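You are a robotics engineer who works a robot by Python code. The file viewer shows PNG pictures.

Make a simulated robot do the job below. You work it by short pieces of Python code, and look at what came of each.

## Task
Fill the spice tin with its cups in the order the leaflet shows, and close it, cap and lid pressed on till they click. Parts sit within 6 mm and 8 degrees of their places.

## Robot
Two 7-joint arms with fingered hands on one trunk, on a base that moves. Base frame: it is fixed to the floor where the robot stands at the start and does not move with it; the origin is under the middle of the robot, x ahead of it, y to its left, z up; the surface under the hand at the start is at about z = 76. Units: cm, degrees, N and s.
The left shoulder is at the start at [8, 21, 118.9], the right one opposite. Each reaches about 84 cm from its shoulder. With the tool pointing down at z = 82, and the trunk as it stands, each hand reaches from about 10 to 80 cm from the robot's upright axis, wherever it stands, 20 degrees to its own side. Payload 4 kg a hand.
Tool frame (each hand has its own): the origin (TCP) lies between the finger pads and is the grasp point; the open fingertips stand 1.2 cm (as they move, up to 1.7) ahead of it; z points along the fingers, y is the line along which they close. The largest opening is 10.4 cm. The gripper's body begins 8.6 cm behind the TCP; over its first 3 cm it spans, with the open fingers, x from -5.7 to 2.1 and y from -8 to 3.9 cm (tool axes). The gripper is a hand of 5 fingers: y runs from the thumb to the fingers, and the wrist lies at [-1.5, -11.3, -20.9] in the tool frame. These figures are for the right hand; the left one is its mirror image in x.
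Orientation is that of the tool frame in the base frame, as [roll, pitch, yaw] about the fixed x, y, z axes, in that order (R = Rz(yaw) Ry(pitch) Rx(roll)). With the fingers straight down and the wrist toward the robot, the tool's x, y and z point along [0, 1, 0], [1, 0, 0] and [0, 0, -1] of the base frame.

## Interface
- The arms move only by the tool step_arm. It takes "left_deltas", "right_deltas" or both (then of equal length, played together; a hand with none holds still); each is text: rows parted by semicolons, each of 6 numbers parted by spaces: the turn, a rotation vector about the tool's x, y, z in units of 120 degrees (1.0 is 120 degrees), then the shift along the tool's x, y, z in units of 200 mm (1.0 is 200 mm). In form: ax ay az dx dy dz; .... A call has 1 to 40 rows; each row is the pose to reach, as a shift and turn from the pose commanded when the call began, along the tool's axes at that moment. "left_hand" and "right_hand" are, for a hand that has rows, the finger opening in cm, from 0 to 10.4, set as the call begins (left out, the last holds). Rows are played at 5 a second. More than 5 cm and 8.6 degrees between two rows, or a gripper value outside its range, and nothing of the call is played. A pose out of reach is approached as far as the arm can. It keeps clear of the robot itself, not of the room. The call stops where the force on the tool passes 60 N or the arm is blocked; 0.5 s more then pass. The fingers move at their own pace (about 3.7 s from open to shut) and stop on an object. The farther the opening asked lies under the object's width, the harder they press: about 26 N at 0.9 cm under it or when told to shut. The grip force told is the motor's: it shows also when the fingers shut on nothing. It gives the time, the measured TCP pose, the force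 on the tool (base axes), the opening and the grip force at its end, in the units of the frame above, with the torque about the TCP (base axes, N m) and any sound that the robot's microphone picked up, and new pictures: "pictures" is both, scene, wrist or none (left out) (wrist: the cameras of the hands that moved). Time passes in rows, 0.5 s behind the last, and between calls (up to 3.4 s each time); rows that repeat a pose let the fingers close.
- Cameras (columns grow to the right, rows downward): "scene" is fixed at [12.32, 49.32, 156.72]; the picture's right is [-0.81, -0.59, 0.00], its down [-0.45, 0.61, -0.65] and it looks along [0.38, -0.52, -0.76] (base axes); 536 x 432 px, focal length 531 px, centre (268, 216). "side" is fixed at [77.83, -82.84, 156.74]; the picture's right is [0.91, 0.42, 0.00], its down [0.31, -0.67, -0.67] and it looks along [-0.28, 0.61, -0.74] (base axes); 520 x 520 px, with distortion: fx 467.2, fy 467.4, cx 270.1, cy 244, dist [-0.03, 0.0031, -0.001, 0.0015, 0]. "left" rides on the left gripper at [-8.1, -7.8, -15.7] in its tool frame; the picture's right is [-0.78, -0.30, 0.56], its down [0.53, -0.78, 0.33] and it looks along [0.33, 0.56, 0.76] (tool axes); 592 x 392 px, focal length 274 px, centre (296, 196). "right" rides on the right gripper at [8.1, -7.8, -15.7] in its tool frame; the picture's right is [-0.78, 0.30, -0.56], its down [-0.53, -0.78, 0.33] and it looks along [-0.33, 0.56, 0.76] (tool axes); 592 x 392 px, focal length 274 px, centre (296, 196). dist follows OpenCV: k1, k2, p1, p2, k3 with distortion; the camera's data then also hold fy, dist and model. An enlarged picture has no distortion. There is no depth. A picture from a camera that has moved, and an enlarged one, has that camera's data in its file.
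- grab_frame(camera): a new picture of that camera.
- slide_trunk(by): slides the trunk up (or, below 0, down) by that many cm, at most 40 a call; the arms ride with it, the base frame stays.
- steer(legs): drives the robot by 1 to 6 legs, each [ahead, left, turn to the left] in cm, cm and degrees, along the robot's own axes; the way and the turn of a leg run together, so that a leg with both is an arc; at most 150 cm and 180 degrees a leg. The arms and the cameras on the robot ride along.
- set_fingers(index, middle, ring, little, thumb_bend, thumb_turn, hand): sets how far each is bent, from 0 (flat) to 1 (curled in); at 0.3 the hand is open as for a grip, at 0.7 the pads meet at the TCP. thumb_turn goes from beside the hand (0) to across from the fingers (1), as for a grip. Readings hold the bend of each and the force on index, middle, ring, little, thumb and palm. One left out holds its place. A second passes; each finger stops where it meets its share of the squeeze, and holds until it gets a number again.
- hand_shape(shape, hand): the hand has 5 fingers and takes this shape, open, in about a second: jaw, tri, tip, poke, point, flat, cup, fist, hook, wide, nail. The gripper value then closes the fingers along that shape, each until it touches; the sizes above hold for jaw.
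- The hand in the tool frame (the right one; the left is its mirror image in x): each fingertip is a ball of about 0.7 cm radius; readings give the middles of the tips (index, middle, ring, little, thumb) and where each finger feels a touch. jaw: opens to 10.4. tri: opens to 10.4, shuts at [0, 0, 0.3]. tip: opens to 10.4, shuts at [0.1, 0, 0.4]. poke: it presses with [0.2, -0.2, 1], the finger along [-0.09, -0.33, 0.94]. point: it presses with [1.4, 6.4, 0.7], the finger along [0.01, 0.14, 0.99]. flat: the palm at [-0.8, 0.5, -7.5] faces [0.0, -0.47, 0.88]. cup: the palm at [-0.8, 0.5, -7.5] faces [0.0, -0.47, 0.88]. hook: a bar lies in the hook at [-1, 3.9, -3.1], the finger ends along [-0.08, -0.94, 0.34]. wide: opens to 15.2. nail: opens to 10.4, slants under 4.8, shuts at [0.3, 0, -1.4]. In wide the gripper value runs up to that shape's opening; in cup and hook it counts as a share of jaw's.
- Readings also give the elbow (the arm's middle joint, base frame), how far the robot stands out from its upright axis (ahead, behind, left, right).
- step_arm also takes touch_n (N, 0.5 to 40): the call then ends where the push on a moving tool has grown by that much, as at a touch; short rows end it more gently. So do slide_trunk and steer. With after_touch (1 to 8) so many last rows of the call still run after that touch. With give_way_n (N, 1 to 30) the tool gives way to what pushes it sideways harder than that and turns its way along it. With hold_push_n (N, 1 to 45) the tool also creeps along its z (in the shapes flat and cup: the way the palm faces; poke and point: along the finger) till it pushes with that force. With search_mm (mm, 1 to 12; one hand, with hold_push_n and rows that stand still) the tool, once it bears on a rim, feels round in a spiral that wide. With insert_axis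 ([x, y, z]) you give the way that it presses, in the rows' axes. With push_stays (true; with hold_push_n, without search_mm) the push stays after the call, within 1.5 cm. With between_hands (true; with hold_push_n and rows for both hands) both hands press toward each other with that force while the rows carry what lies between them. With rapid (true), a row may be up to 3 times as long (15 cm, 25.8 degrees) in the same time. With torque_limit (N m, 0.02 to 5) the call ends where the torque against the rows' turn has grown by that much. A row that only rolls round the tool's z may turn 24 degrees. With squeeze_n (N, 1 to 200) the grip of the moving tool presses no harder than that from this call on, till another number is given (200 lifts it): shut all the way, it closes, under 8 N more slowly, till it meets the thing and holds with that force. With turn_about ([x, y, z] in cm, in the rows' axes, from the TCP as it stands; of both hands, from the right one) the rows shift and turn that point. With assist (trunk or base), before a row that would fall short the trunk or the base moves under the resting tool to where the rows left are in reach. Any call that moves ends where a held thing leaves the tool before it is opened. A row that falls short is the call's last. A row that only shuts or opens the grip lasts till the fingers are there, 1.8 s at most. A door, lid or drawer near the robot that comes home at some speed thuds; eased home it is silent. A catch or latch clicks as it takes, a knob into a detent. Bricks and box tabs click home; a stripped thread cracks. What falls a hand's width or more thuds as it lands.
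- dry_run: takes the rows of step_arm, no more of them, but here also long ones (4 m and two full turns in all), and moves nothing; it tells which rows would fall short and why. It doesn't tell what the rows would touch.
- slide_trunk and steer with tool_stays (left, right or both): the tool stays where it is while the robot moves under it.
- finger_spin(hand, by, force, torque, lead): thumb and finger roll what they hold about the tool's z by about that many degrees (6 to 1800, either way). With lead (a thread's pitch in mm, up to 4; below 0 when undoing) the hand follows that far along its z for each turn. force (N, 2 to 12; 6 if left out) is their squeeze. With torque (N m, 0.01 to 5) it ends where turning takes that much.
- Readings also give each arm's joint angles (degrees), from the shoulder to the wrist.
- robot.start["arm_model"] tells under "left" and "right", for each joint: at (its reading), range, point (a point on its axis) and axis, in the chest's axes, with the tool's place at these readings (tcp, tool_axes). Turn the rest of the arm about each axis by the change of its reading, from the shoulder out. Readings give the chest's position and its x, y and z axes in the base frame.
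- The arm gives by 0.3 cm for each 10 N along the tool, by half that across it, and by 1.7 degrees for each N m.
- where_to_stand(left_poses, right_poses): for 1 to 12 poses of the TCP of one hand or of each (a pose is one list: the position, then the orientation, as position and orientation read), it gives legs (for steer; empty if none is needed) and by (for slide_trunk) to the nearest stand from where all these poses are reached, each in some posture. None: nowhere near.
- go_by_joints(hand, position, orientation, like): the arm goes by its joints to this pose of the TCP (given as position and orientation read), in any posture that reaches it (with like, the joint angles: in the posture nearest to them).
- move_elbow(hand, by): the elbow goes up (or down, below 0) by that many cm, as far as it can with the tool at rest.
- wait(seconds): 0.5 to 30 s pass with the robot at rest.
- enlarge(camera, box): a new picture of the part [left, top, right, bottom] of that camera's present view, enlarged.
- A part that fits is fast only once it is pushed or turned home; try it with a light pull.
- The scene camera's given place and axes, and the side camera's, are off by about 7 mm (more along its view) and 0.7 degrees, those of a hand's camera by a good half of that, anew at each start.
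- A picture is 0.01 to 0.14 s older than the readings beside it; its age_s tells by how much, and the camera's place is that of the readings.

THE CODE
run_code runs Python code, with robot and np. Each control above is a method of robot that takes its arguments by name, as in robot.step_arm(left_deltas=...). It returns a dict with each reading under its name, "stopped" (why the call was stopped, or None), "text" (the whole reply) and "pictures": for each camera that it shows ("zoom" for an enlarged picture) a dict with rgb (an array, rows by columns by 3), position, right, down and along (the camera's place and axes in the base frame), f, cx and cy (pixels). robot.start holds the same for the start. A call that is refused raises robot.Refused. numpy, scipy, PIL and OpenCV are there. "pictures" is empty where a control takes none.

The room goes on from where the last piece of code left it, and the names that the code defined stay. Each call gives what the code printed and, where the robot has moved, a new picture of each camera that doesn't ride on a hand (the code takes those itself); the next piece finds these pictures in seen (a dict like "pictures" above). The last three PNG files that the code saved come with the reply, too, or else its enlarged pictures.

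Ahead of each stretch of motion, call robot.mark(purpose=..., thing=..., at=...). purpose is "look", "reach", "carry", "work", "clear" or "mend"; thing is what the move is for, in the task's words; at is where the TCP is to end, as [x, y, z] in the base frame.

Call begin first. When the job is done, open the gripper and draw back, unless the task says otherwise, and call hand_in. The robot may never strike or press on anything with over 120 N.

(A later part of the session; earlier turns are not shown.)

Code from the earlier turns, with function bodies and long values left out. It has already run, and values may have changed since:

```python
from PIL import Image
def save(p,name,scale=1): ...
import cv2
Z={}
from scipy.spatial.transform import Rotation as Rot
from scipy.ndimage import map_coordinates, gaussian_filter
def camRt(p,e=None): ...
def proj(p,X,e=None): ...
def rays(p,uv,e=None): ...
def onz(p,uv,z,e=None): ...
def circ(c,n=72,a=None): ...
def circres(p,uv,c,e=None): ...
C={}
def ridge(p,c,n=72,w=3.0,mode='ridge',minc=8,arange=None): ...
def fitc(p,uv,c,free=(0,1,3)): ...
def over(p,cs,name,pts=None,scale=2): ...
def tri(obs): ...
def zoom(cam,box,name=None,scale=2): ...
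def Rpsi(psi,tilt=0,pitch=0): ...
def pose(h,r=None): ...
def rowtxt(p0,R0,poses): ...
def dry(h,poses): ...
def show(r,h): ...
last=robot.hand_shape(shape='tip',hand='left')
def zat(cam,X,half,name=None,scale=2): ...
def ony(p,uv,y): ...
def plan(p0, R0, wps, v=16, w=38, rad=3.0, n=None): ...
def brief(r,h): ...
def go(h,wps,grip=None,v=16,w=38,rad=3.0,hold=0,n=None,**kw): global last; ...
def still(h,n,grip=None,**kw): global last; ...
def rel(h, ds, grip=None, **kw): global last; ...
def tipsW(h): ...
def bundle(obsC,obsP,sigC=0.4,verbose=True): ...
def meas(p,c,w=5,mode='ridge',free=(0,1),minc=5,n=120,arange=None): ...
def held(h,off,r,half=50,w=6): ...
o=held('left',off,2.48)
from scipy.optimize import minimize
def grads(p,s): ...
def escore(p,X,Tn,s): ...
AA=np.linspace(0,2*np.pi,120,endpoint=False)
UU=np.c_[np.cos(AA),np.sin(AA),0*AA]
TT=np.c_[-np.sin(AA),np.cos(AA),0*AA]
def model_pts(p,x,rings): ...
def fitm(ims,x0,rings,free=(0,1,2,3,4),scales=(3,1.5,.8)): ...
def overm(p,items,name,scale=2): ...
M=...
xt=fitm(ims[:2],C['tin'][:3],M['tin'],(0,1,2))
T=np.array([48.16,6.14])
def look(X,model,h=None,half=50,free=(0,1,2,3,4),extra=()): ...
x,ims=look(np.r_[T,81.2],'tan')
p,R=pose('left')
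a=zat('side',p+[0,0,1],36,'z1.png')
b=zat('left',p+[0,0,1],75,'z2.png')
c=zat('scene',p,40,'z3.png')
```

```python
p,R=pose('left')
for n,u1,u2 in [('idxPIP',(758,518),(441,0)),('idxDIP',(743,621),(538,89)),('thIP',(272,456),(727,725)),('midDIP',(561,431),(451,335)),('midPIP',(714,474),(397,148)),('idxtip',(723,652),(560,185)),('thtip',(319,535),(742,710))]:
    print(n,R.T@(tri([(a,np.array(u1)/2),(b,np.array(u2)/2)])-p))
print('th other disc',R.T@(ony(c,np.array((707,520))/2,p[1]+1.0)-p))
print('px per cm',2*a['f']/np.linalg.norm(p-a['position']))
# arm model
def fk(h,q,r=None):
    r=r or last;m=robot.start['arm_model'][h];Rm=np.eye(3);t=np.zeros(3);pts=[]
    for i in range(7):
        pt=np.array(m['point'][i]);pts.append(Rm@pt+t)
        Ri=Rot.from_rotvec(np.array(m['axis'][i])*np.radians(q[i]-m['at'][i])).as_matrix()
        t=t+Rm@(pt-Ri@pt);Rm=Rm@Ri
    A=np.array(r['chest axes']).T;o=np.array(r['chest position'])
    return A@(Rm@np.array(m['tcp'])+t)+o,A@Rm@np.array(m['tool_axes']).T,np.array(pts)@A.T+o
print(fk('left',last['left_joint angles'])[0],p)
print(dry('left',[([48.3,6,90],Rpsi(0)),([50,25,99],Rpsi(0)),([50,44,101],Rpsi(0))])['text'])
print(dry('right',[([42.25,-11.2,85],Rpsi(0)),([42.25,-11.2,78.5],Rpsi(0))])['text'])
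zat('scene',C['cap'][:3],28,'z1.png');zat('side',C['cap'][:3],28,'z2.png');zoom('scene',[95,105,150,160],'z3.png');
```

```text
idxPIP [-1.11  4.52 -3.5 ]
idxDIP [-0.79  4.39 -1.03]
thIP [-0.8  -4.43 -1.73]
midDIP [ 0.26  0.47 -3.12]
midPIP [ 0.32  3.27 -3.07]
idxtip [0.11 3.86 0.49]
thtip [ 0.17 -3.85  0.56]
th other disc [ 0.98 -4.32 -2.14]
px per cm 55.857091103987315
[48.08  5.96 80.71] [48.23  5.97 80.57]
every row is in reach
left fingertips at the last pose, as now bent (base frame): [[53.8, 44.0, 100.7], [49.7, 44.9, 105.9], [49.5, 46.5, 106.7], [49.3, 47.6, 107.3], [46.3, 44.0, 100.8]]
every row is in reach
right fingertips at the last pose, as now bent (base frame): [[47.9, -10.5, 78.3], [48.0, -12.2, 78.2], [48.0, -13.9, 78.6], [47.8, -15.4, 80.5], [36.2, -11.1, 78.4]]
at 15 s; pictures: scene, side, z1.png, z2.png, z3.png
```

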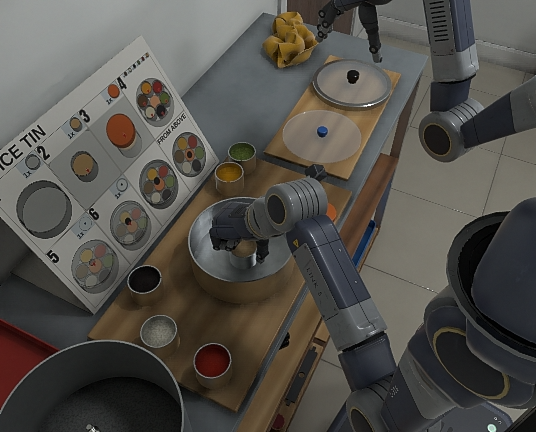

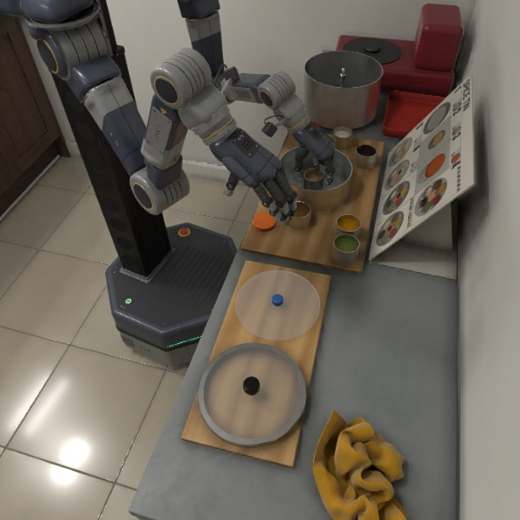

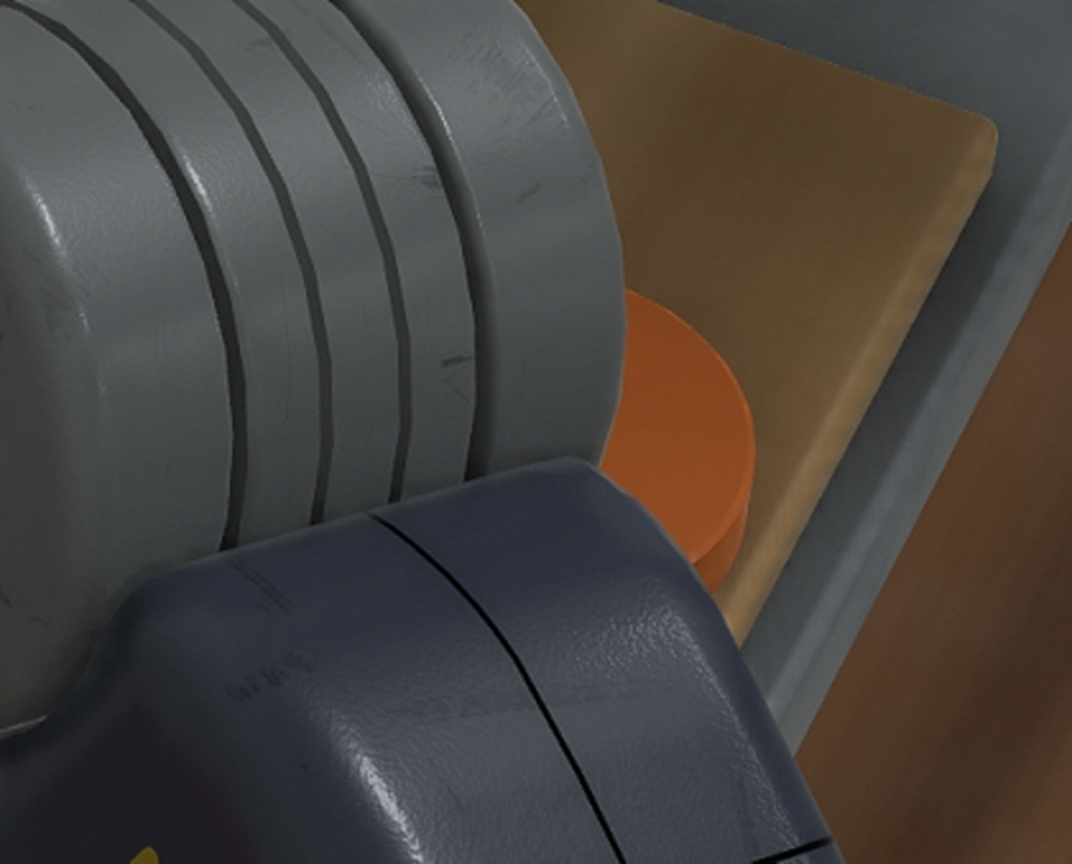

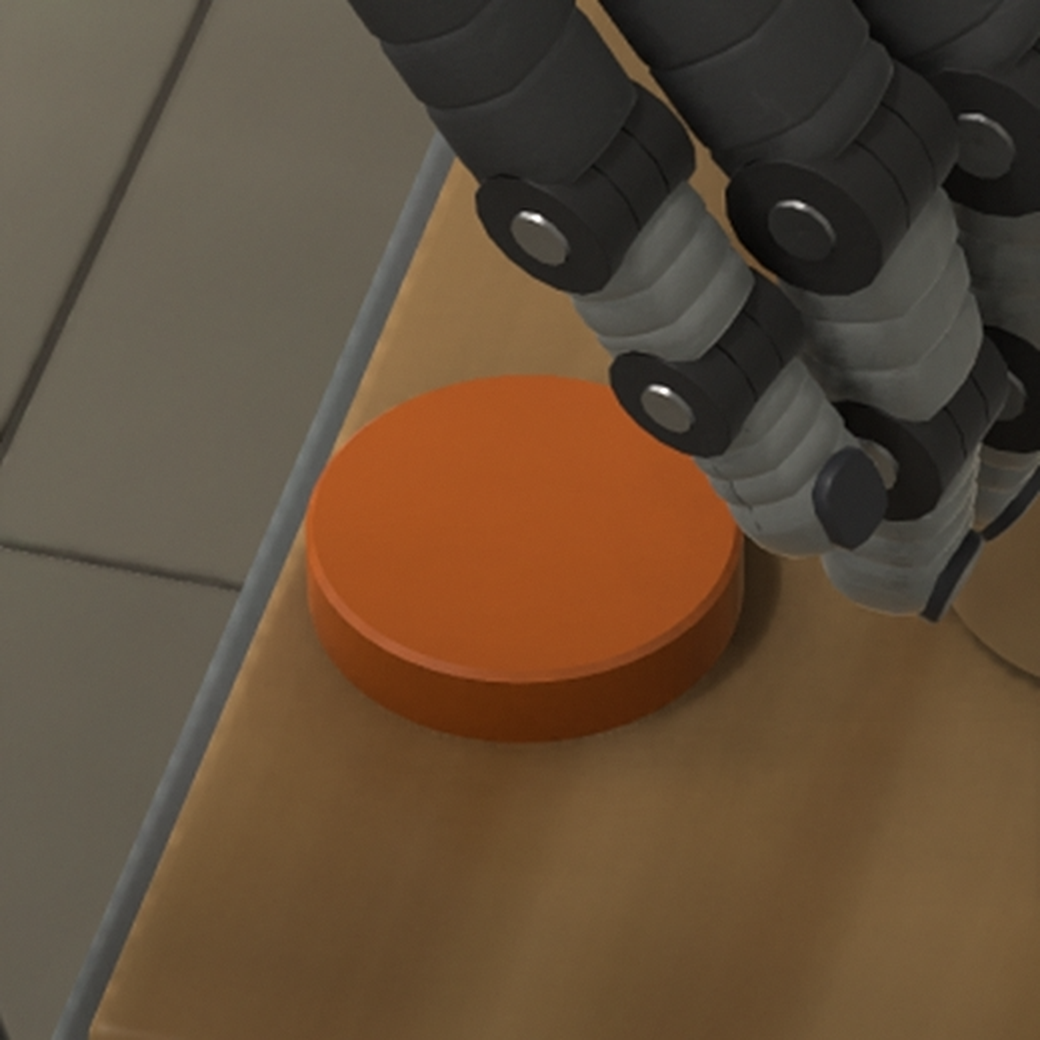

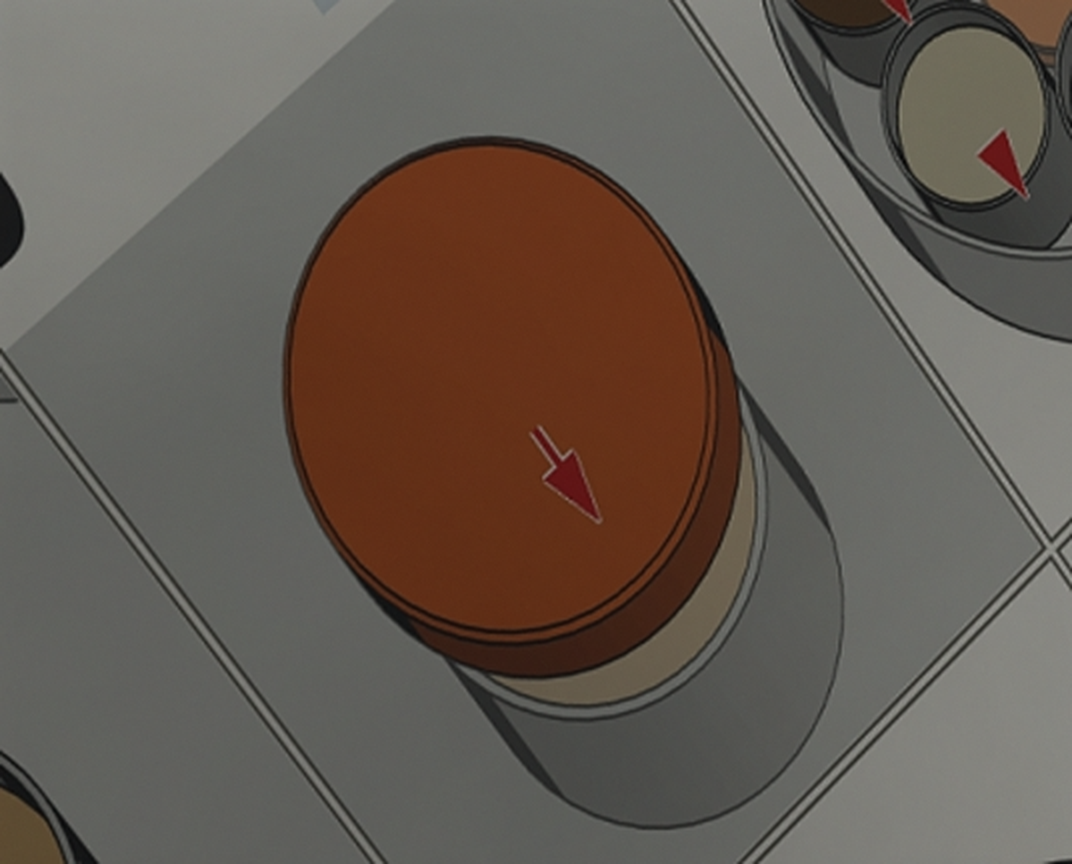

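```python
est={'left':[np.array([48.3,5.97,80.56]),Rpsi(0)],'right':[np.array([50.24,-29.16,102.42]),Rpsi(0)]}
def after(h,pt,Rt):
    pm,Rm=pose(h)
    if last['stopped'] or np.linalg.norm(pm-pt)>.6: est[h]=[pm,Rt if np.degrees(Rot.from_matrix(Rm.T@Rt).magnitude())<1.5 else Rm]
    else: est[h]=[pt+.4*(pm-pt),Rt]
def play(rows,grips={},**kw):
    global last
    args={h+'_deltas':rowtxt(*est[h],rows[h]) for h in rows}
    d=robot.dry_run(**args)['text']
    if not d.startswith('every row'): raise RuntimeError(d)
    for h,g in grips.items():
        if g is not None: args[h+'_hand']=g
    last=robot.step_arm(**args,**kw)
    for h in rows: after(h,*rows[h][-1]);brief(last,h)
    return last
def go(h,wps,grip=None,v=16,w=38,rad=3.0,hold=0,n=None,**kw):
    rows=plan(*est[h],wps,v,w,rad,n);rows+=[rows[-1]]*hold
    return play({h:rows},{h:grip},**kw)
def go2(wl,wr,gl=None,gr=None,dl=0,dr=0,v=18,w=38,rad=3.0,test=False,**kw):
    a=[tuple(est['left'])]*dl+plan(*est['left'],wl,v,w,rad);b=[tuple(est['right'])]*dr+plan(*est['right'],wr,v,w,rad)
    n=max(len(a),len(b));a+=[a[-1]]*(n-len(a));b+=[b[-1]]*(n-len(b))
    if test: print(n,robot.dry_run(left_deltas=rowtxt(*est['left'],a),right_deltas=rowtxt(*est['right'],b))['text']);return a,b
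    return play({'left':a,'right':b},{'left':gl,'right':gr},**kw)
def rel(h,ds,grip=None,**kw):
    p0,R0=est[h];return play({h:[(p0+np.array(d,float),R0) for d in ds]},{h:grip},**kw)
def still(h,n,grip=None,**kw): return rel(h,[(0,0,0)]*n,grip,**kw)
def brief(r,h):
    print('t',r['clock'],'stop:',r['stopped'],h,'pos',r[h+'_position'],'est',est[h][0],'ori',r[h+'_orientation'],'F',r.get(h+'_mean force',r[h+'_ft_force']),'w',r[h+'_grip_width'],'ff',r[h+'_finger forces'],'tips',r[h+'_fingertips'][0],r[h+'_fingertips'][4],'touch',r.get(h+'_touch'),'q',r[h+'_joint angles'],'elb',r[h+'_elbow'])
    for k in r:
        if k not in robot.start and not any(s in k for s in('allow a turn','mean force','_touch','stopped in')): print('  *',k,r[k])
M['cap']=[(2.85,-.08,'all'),(2.85,-1.1,'near')]
c=C['cap']
robot.mark(purpose='reach',thing='orange cap',at=[c[0],c[1],78.3])
last=robot.hand_shape(shape='tip',hand='right')
go2([([48.3,6,90],Rpsi(0)),([49,24,99],Rpsi(0)),([50,43,101],Rpsi(0))],[([c[0],c[1]-.5,88],Rpsi(0)),([c[0]+.1,c[1],80.5],Rpsi(0))],gl=7.0,gr=6.9,dr=3)
x,ims=look(C['cap'][:3],'cap','right',half=36,free=(0,1,2))
```

```text
t 20.5 stop: None left pos [50.05, 43.11, 100.85] est [ 50.02  43.04 100.94] ori [179.9, 0.3, 89.9] F [1.1, 0.1, -0.5] w 7.03 ff [0.0, 0.0, 0.0, 0.1, 0.0, 0.1] tips [-0.02, 4.24, 0.38] [-0.06, -4.32, 0.34] touch None q [30.1, 48.8, 10.5, 92.4, 15.7, -110.2, -29.5] elb [26.52, 31.34, 97.82]
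t 20.5 stop: None right pos [42.13, -11.24, 80.67] est [ 42.26 -11.23  80.57] ori [-180.0, 0.0, 90.0] F [0.2, -0.1, -0.2] w 6.66 ff [0.0, 0.0, 0.1, 0.0, 0.0, 0.0] tips [0.03, 4.23, 0.39] [0.04, -4.17, 0.35] touch None q [-3.2, -2.2, -16.2, 113.3, -12.4, -76.0, 18.5] elb [4.94, -21.99, 88.92]
cap fixed cams [ 42.26 -11.21  78.3    0.     0.  ]
   hand cam [ 42.16 -11.2   78.3    0.     0.  ] tool [0.03 0.13 2.37] [0.04 0.03 2.37]
at 21 s; pictures: scene, side, z1.png, z2.png, z3.png
```

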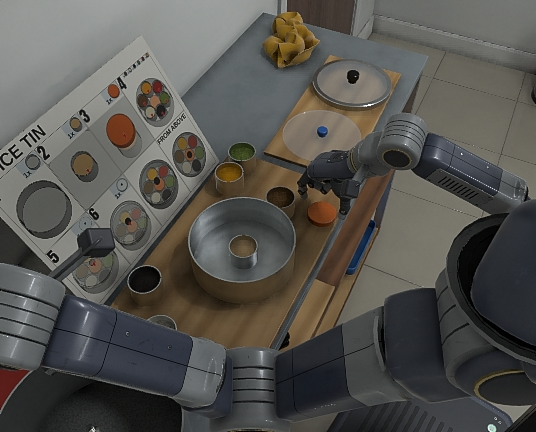

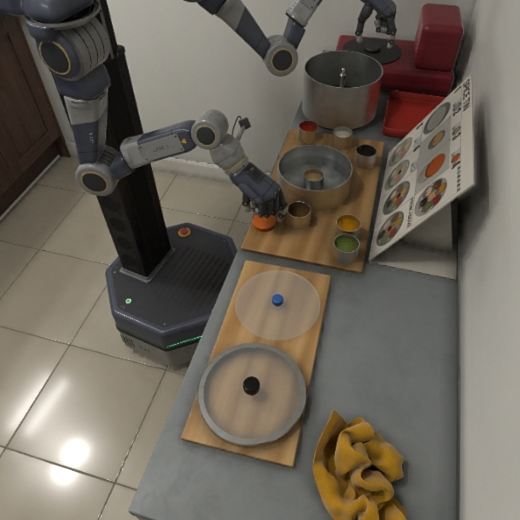

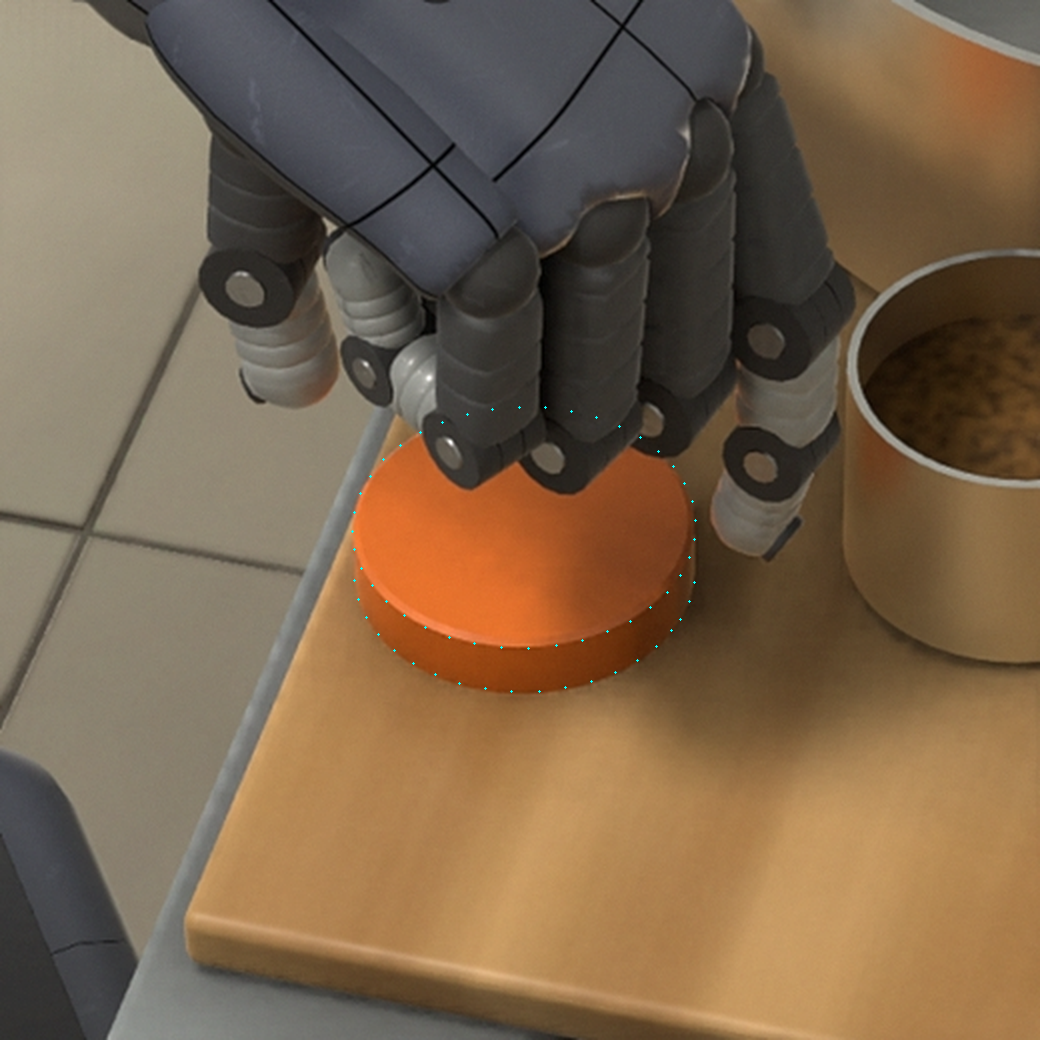

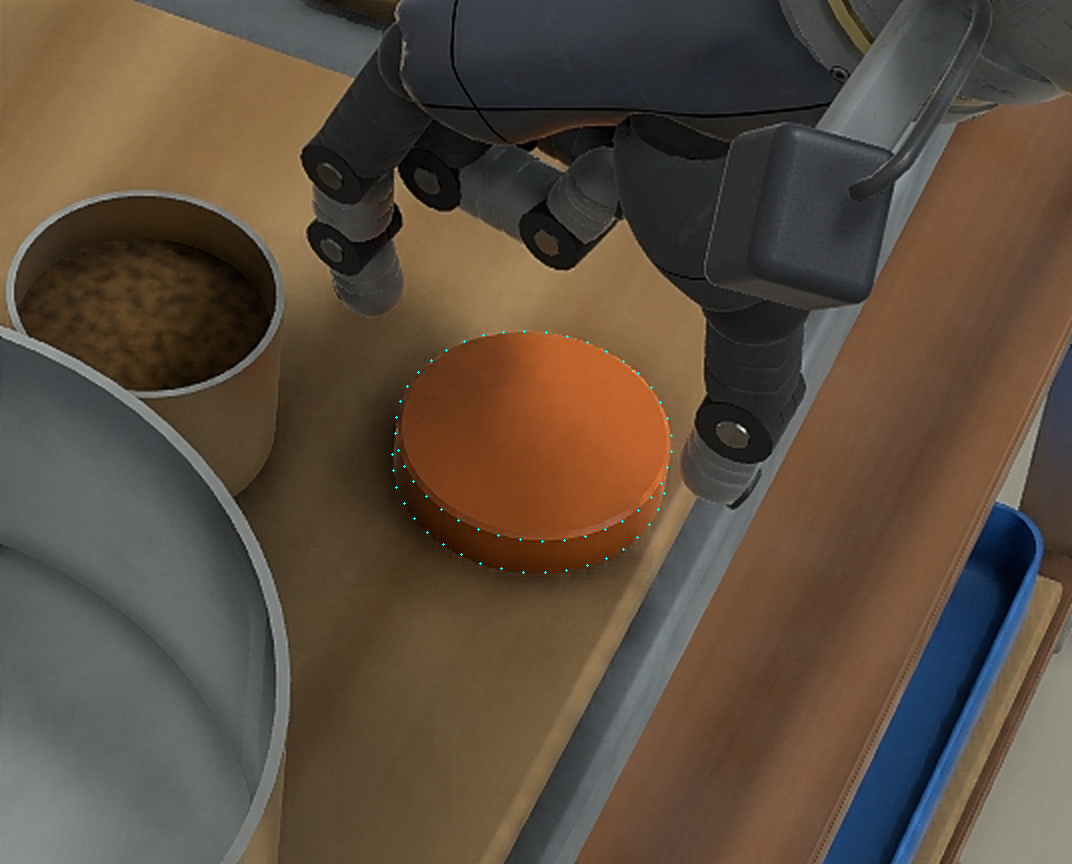

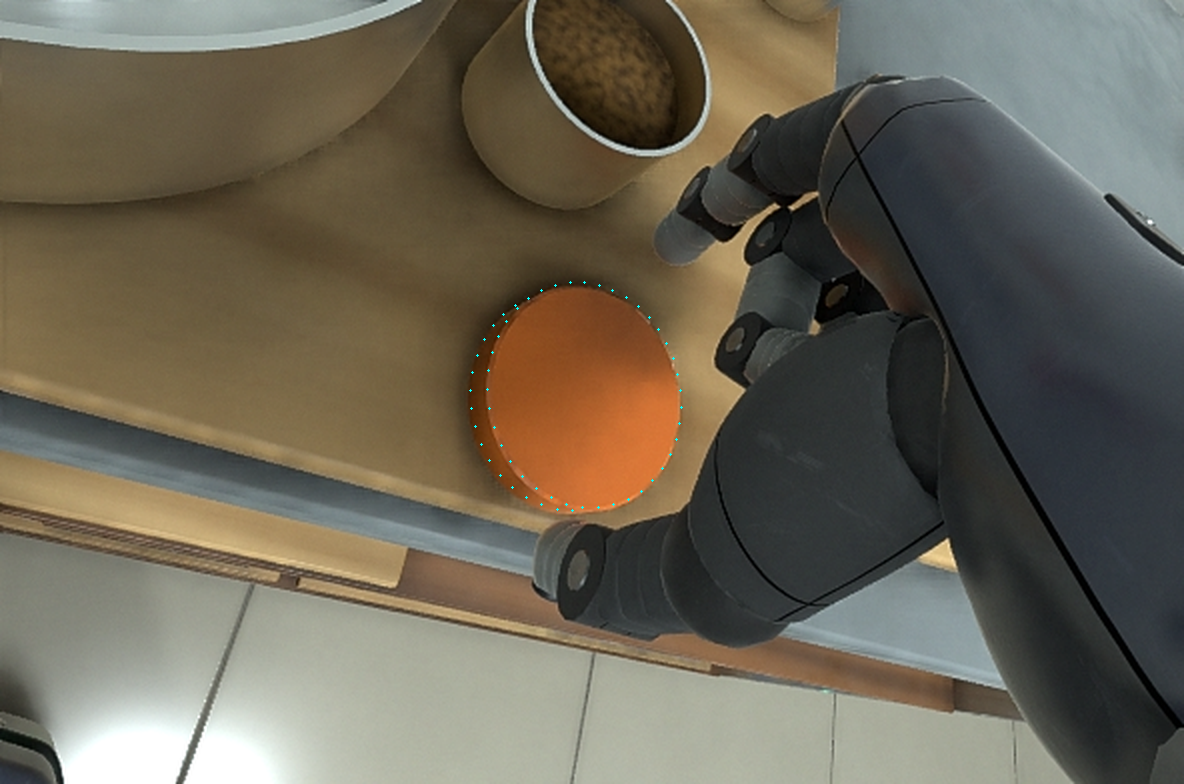

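```python
ti=tri([(ims[0],np.array((755,512))/2),(ims[1],np.array((367,282))/2)]);tt=tri([(ims[0],np.array((289,360))/2),(ims[1],np.array((721,465))/2)])
print(ti,tt,tipsW('right')[[0,4]])
Z['right_1']=ims[2]
zt=[zat('side',np.r_[T,82],45),zat('scene',np.r_[T,82],55)]
tan=fitm(zt,np.r_[T,81.3],M['tan']);tin=fitm(zt,C['tin'][:3],M['tin'],(0,1,2));print(tan,tin)
dz=77.97-(ti[2]+tipsW('right')[0][2])/2;print(dz)
assert -2.6<dz<-1.9
rel('right',[(.03,0,dz*.25),(.06,0,dz*.6),(.08,0,dz*.8),(.08,0,dz*.92),(.08,0,dz)],touch_n=3)
still('right',3,grip=0,squeeze_n=8)
x,ims=look(C['cap'][:3],'cap','right',half=36)
```

```text
[ 46.46 -11.16  80.19] [ 37.99 -11.17  80.29] [[ 46.36 -11.21  80.28]
 [ 37.96 -11.2   80.32]]
[48.07  6.06 81.32 -0.16  0.12] [48.15  6.14 83.92  0.    0.  ]
-2.2658035390538913
t 22.0 stop: None right pos [42.44, -11.04, 78.44] est [ 42.38 -11.15  78.36] ori [-180.0, 0.0, 90.0] F [0.1, 0.3, -0.4] w 6.66 ff [0.1, 0.0, 0.0, 0.1, 0.0, 0.0] tips [0.03, 4.23, 0.39] [0.04, -4.17, 0.35] touch None q [-3.1, -3.8, -16.0, 110.0, -12.9, -71.2, 19.1] elb [4.14, -22.0, 89.22]
t 23.9 stop: None right pos [42.45, -11.02, 78.44] est [ 42.41 -11.1   78.39] ori [-180.0, 0.0, 90.0] F [0.01, -0.04, 0.08] w 4.99 ff [8.0, 0.1, 0.0, 0.0, 7.7, 0.0] tips [0.0, 3.02, 0.41] [0.02, -3.44, 0.27] touch [[-0.03, 2.73, 0.48], None, None, None, [-0.01, -2.93, 0.35]] q [-3.2, -3.8, -16.0, 110.0, -12.9, -71.2, 19.1] elb [4.14, -22.0, 89.22]
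cap fixed cams [ 42.27 -11.21  78.3    0.06   0.42]
   hand cam [ 42.38 -11.28  78.3    0.06   0.42] tool [-0.19 -0.18  0.14] [-0.26 -0.07  0.14]
at 24 s; pictures: scene, side, z1.png, z2.png, z3.png
```

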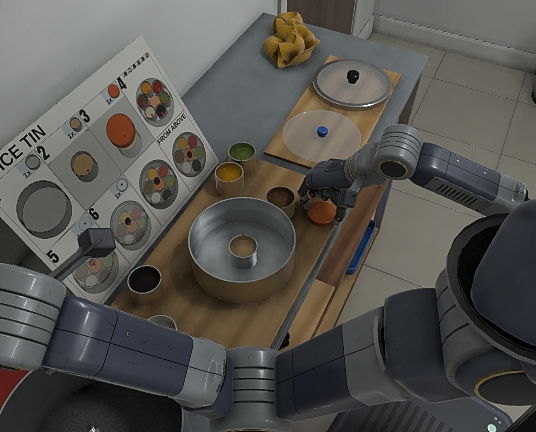

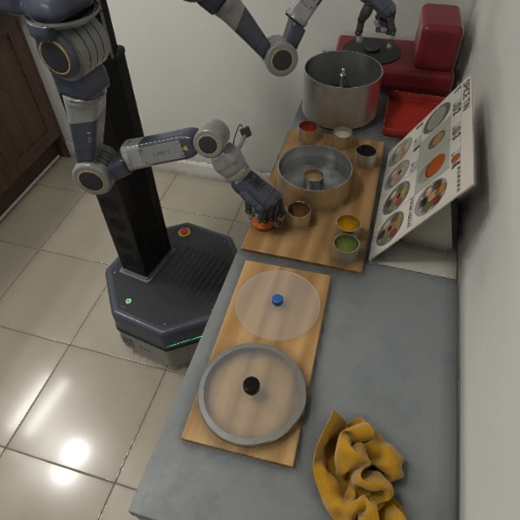

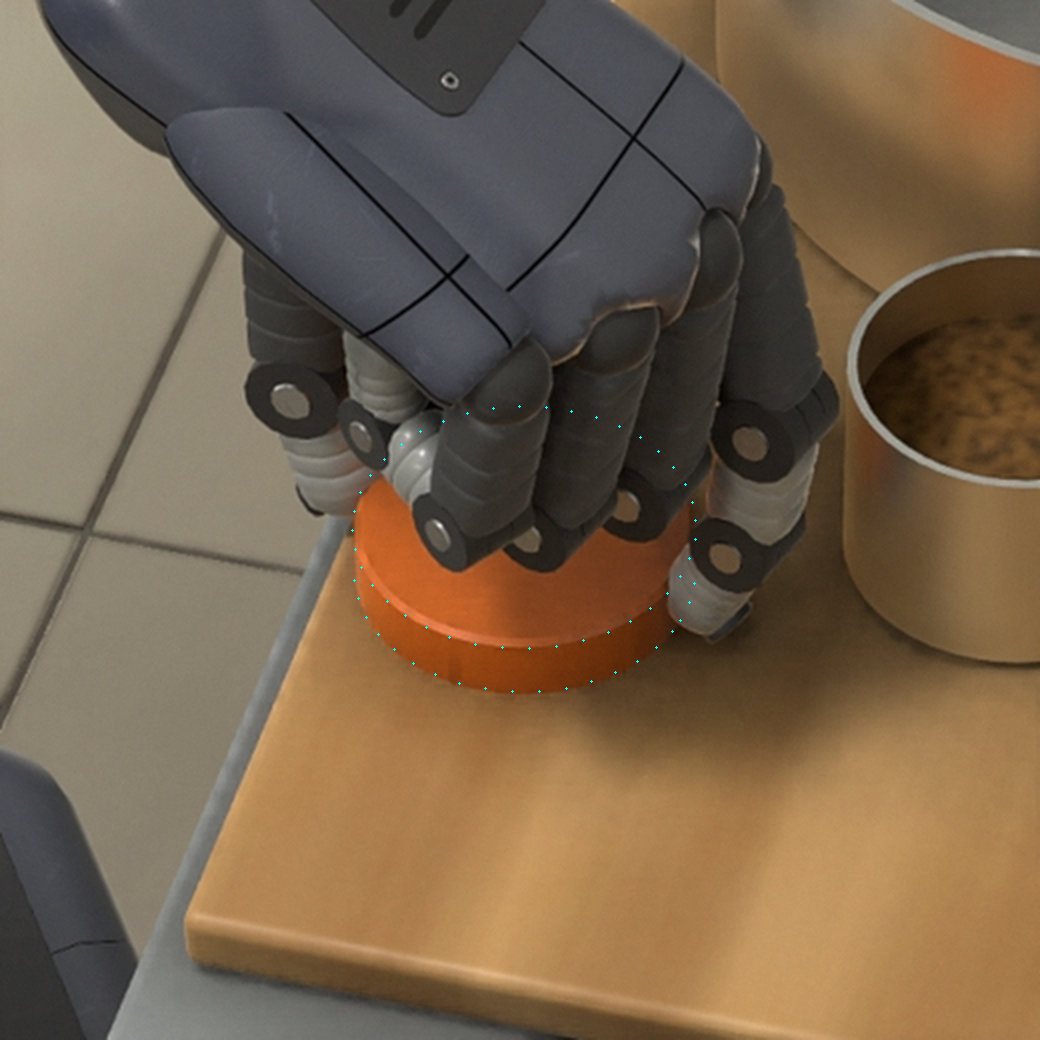

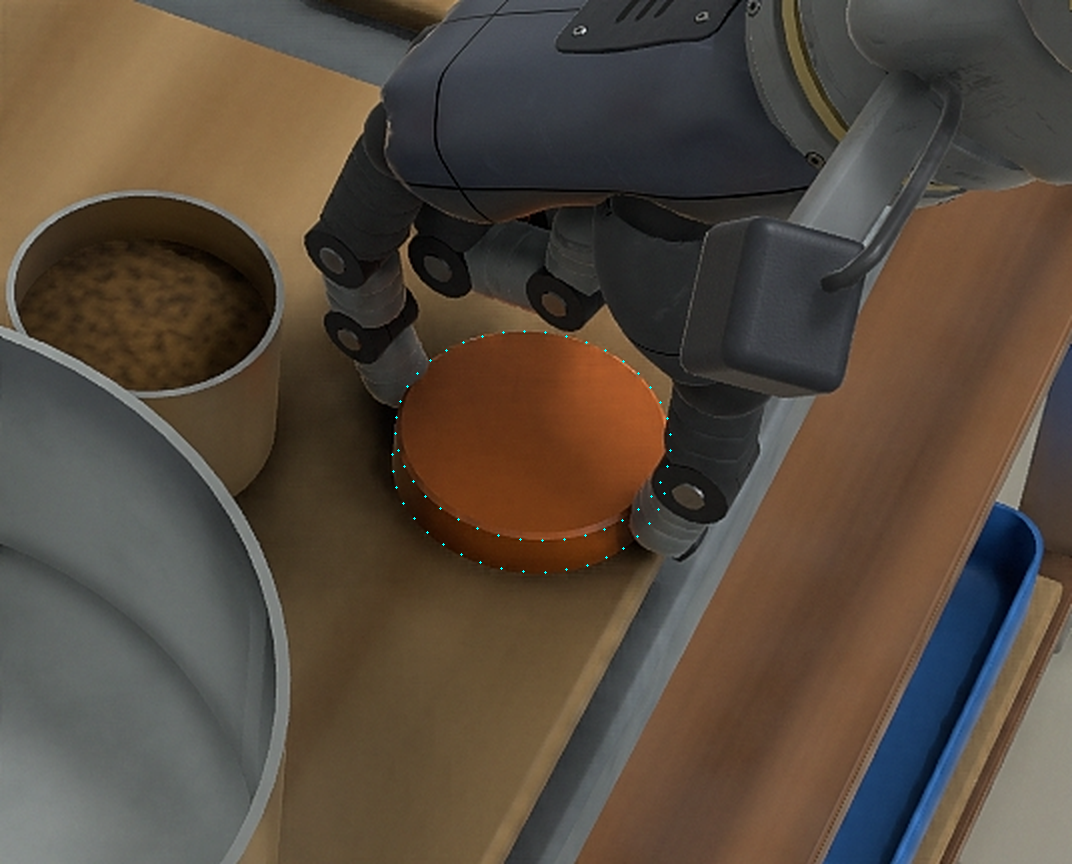

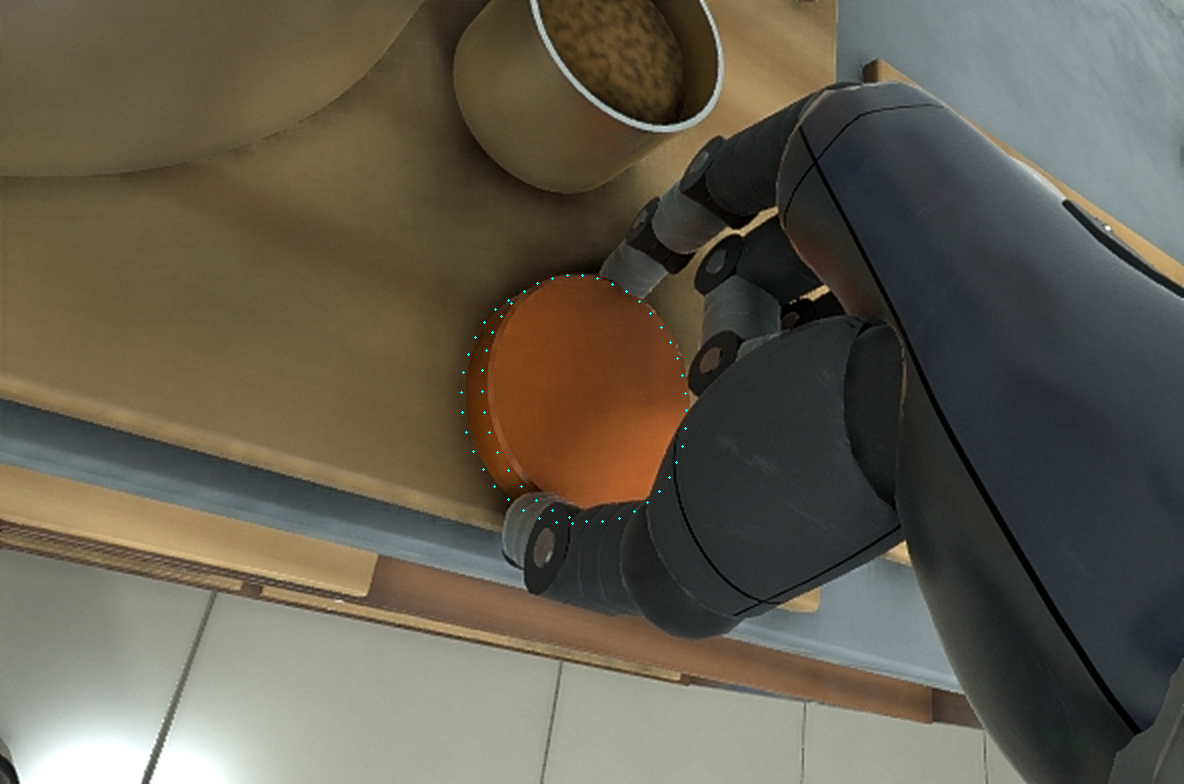

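```python
o=np.array([-.14,-.08,-.09]);tg=np.r_[tan[:2],83.0]-o;p=est['right'][0]
robot.mark(purpose='carry',thing='orange cap',at=[tg[0],tg[1],81.8])
go('right',[([p[0],p[1],88],Rpsi(0)),([tg[0],tg[1],88],Rpsi(0)),(tg,Rpsi(0))],v=13)
x,ims=look(np.r_[tan[:2],83.0],'cap','right',half=36,extra=[(tan,M['tan'])])
```

```text
t 27.5 stop: None right pos [48.19, 6.13, 83.06] est [48.2   6.14 83.08] ori [-180.0, 0.0, 90.0] F [0.1, 0.1, 0.1] w 4.99 ff [7.9, 0.0, 0.0, 0.1, 7.9, 0.1] tips [0.0, 3.02, 0.41] [-0.09, -3.43, 0.33] touch [[-0.05, 2.72, 0.42], None, None, None, [-0.1, -2.87, 0.3]] q [-24.1, 27.5, -24.3, 86.4, -15.9, -86.1, 46.0] elb [19.68, -16.82, 91.43]
cap fixed cams [48.05  5.93 82.93 -0.78 -0.33]
   hand cam [48.23  5.89 82.93 -0.78 -0.33] tool [-0.2  -0.14  0.13] [-0.24  0.04  0.13]
at 28 s; pictures: scene, side, z1.png, z2.png, z3.png
```

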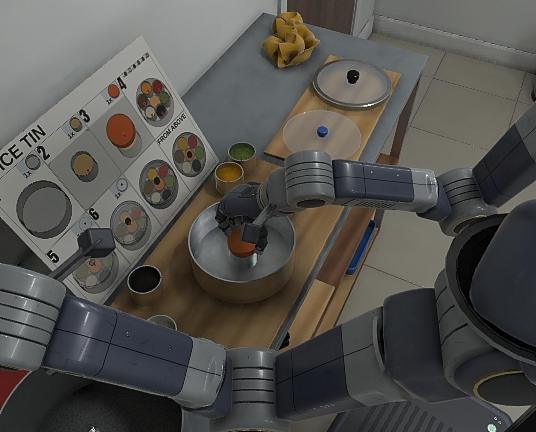

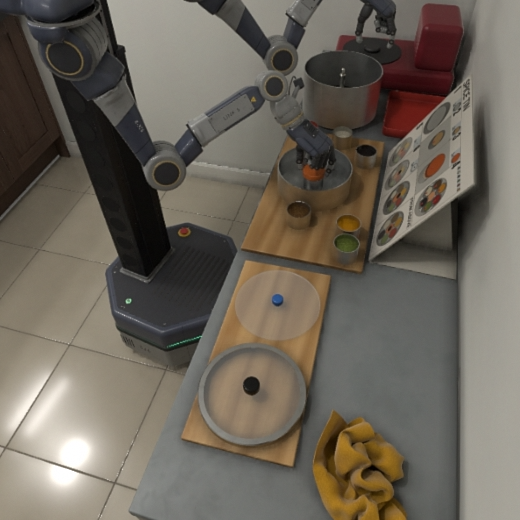

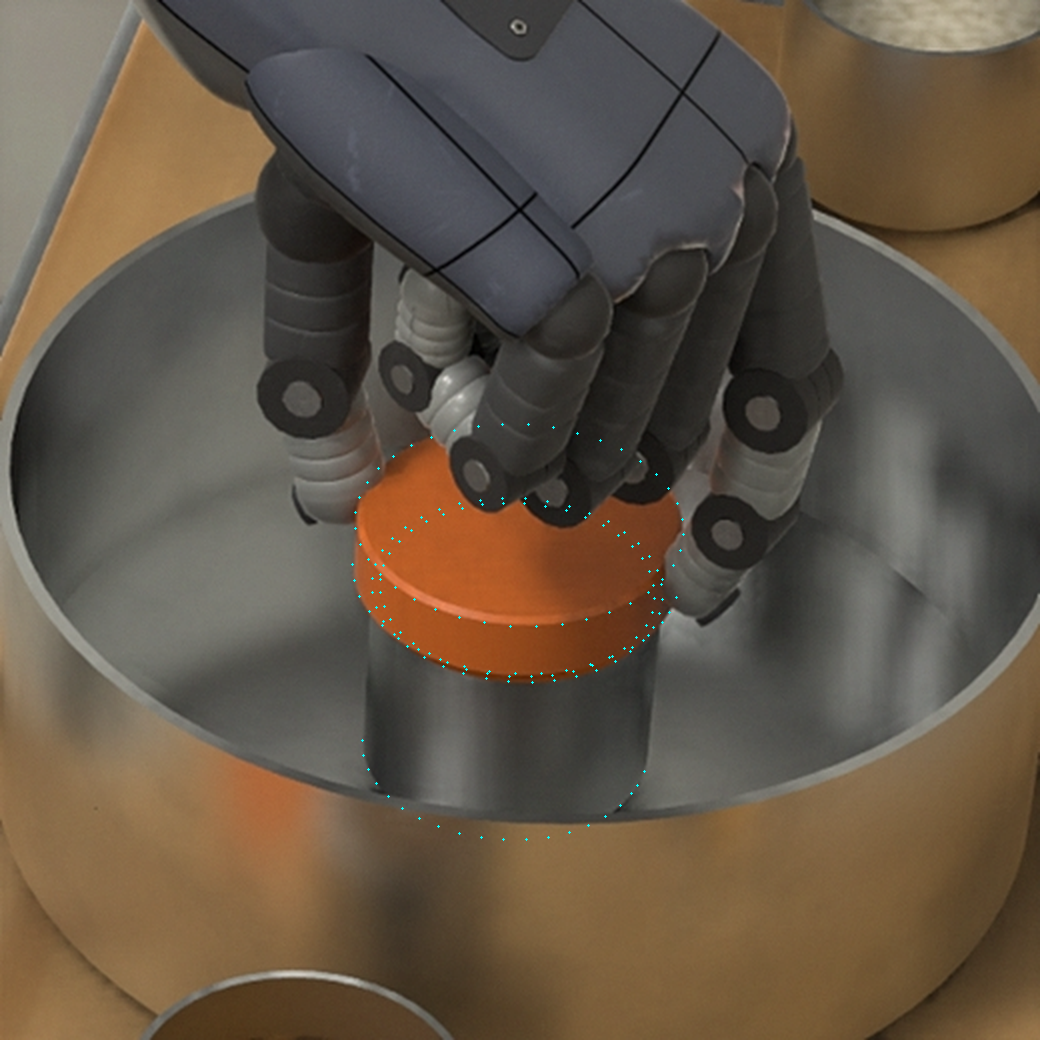

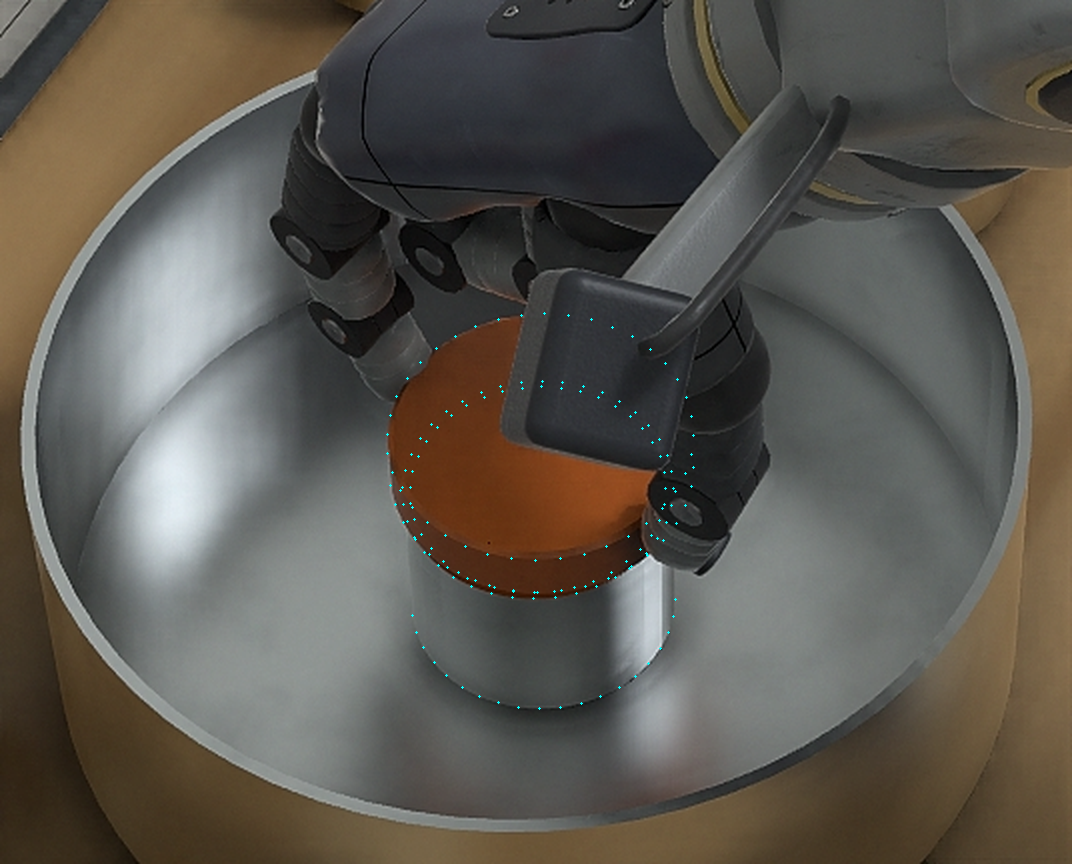

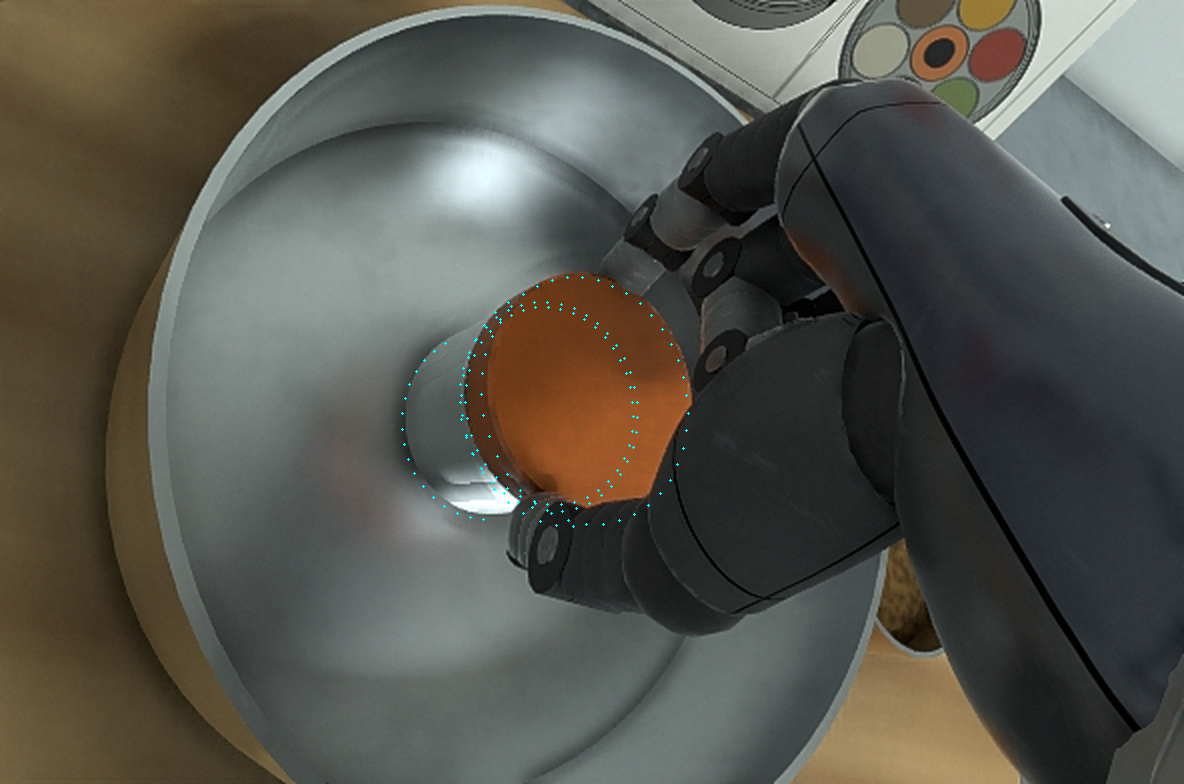

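```python
Z['right_2']=ims[2]
rel('right',[(.03,.1,-.12),(.03,.14,-.25),(.03,.14,-.4),(.03,.14,-.55),(.03,.14,-.7),(.03,.14,-.85),(.03,.14,-1.0),(.03,.14,-1.15),(.03,.14,-1.3),(.03,.14,-1.45),(.03,.14,-1.6)],touch_n=3)
print([l for l in last['text'].split('\n') if 'sound' in l or 'hear' in l or 'click' in l])
x,ims=look(np.r_[tan[:2],est['right'][0][2]-.1],'cap','right',half=36,extra=[(tan,M['tan'][2:])])
```

```text
t 30.3 stop: stopped in row 11 (right hand): the force on the tool changed by as much as was asked; the commanded pose now lies on the row's line, as far along as the tool got right pos [48.16, 6.32, 81.86] est [48.16  6.32 81.86] ori [-180.0, 0.0, 90.0] F [0.2, -0.3, 0.3] w 4.99 ff [8.1, 0.0, 0.1, 0.0, 7.9, 0.1] tips [0.0, 3.02, 0.41] [0.02, -3.38, 0.29] touch [[0.01, 2.67, 0.43], None, None, None, [0.06, -2.94, 0.33]] q [-24.3, 26.6, -24.5, 84.9, -16.3, -84.0, 46.9] elb [19.11, -16.91, 91.16]
[]
cap fixed cams [48.06  6.12 81.71 -0.31 -0.04]
   hand cam [48.1   6.14 81.71 -0.31 -0.04] tool [-0.2  -0.1   0.15] [-0.18 -0.06  0.15]
at 30 s; pictures: scene, side, z1.png, z2.png, z3.png
```

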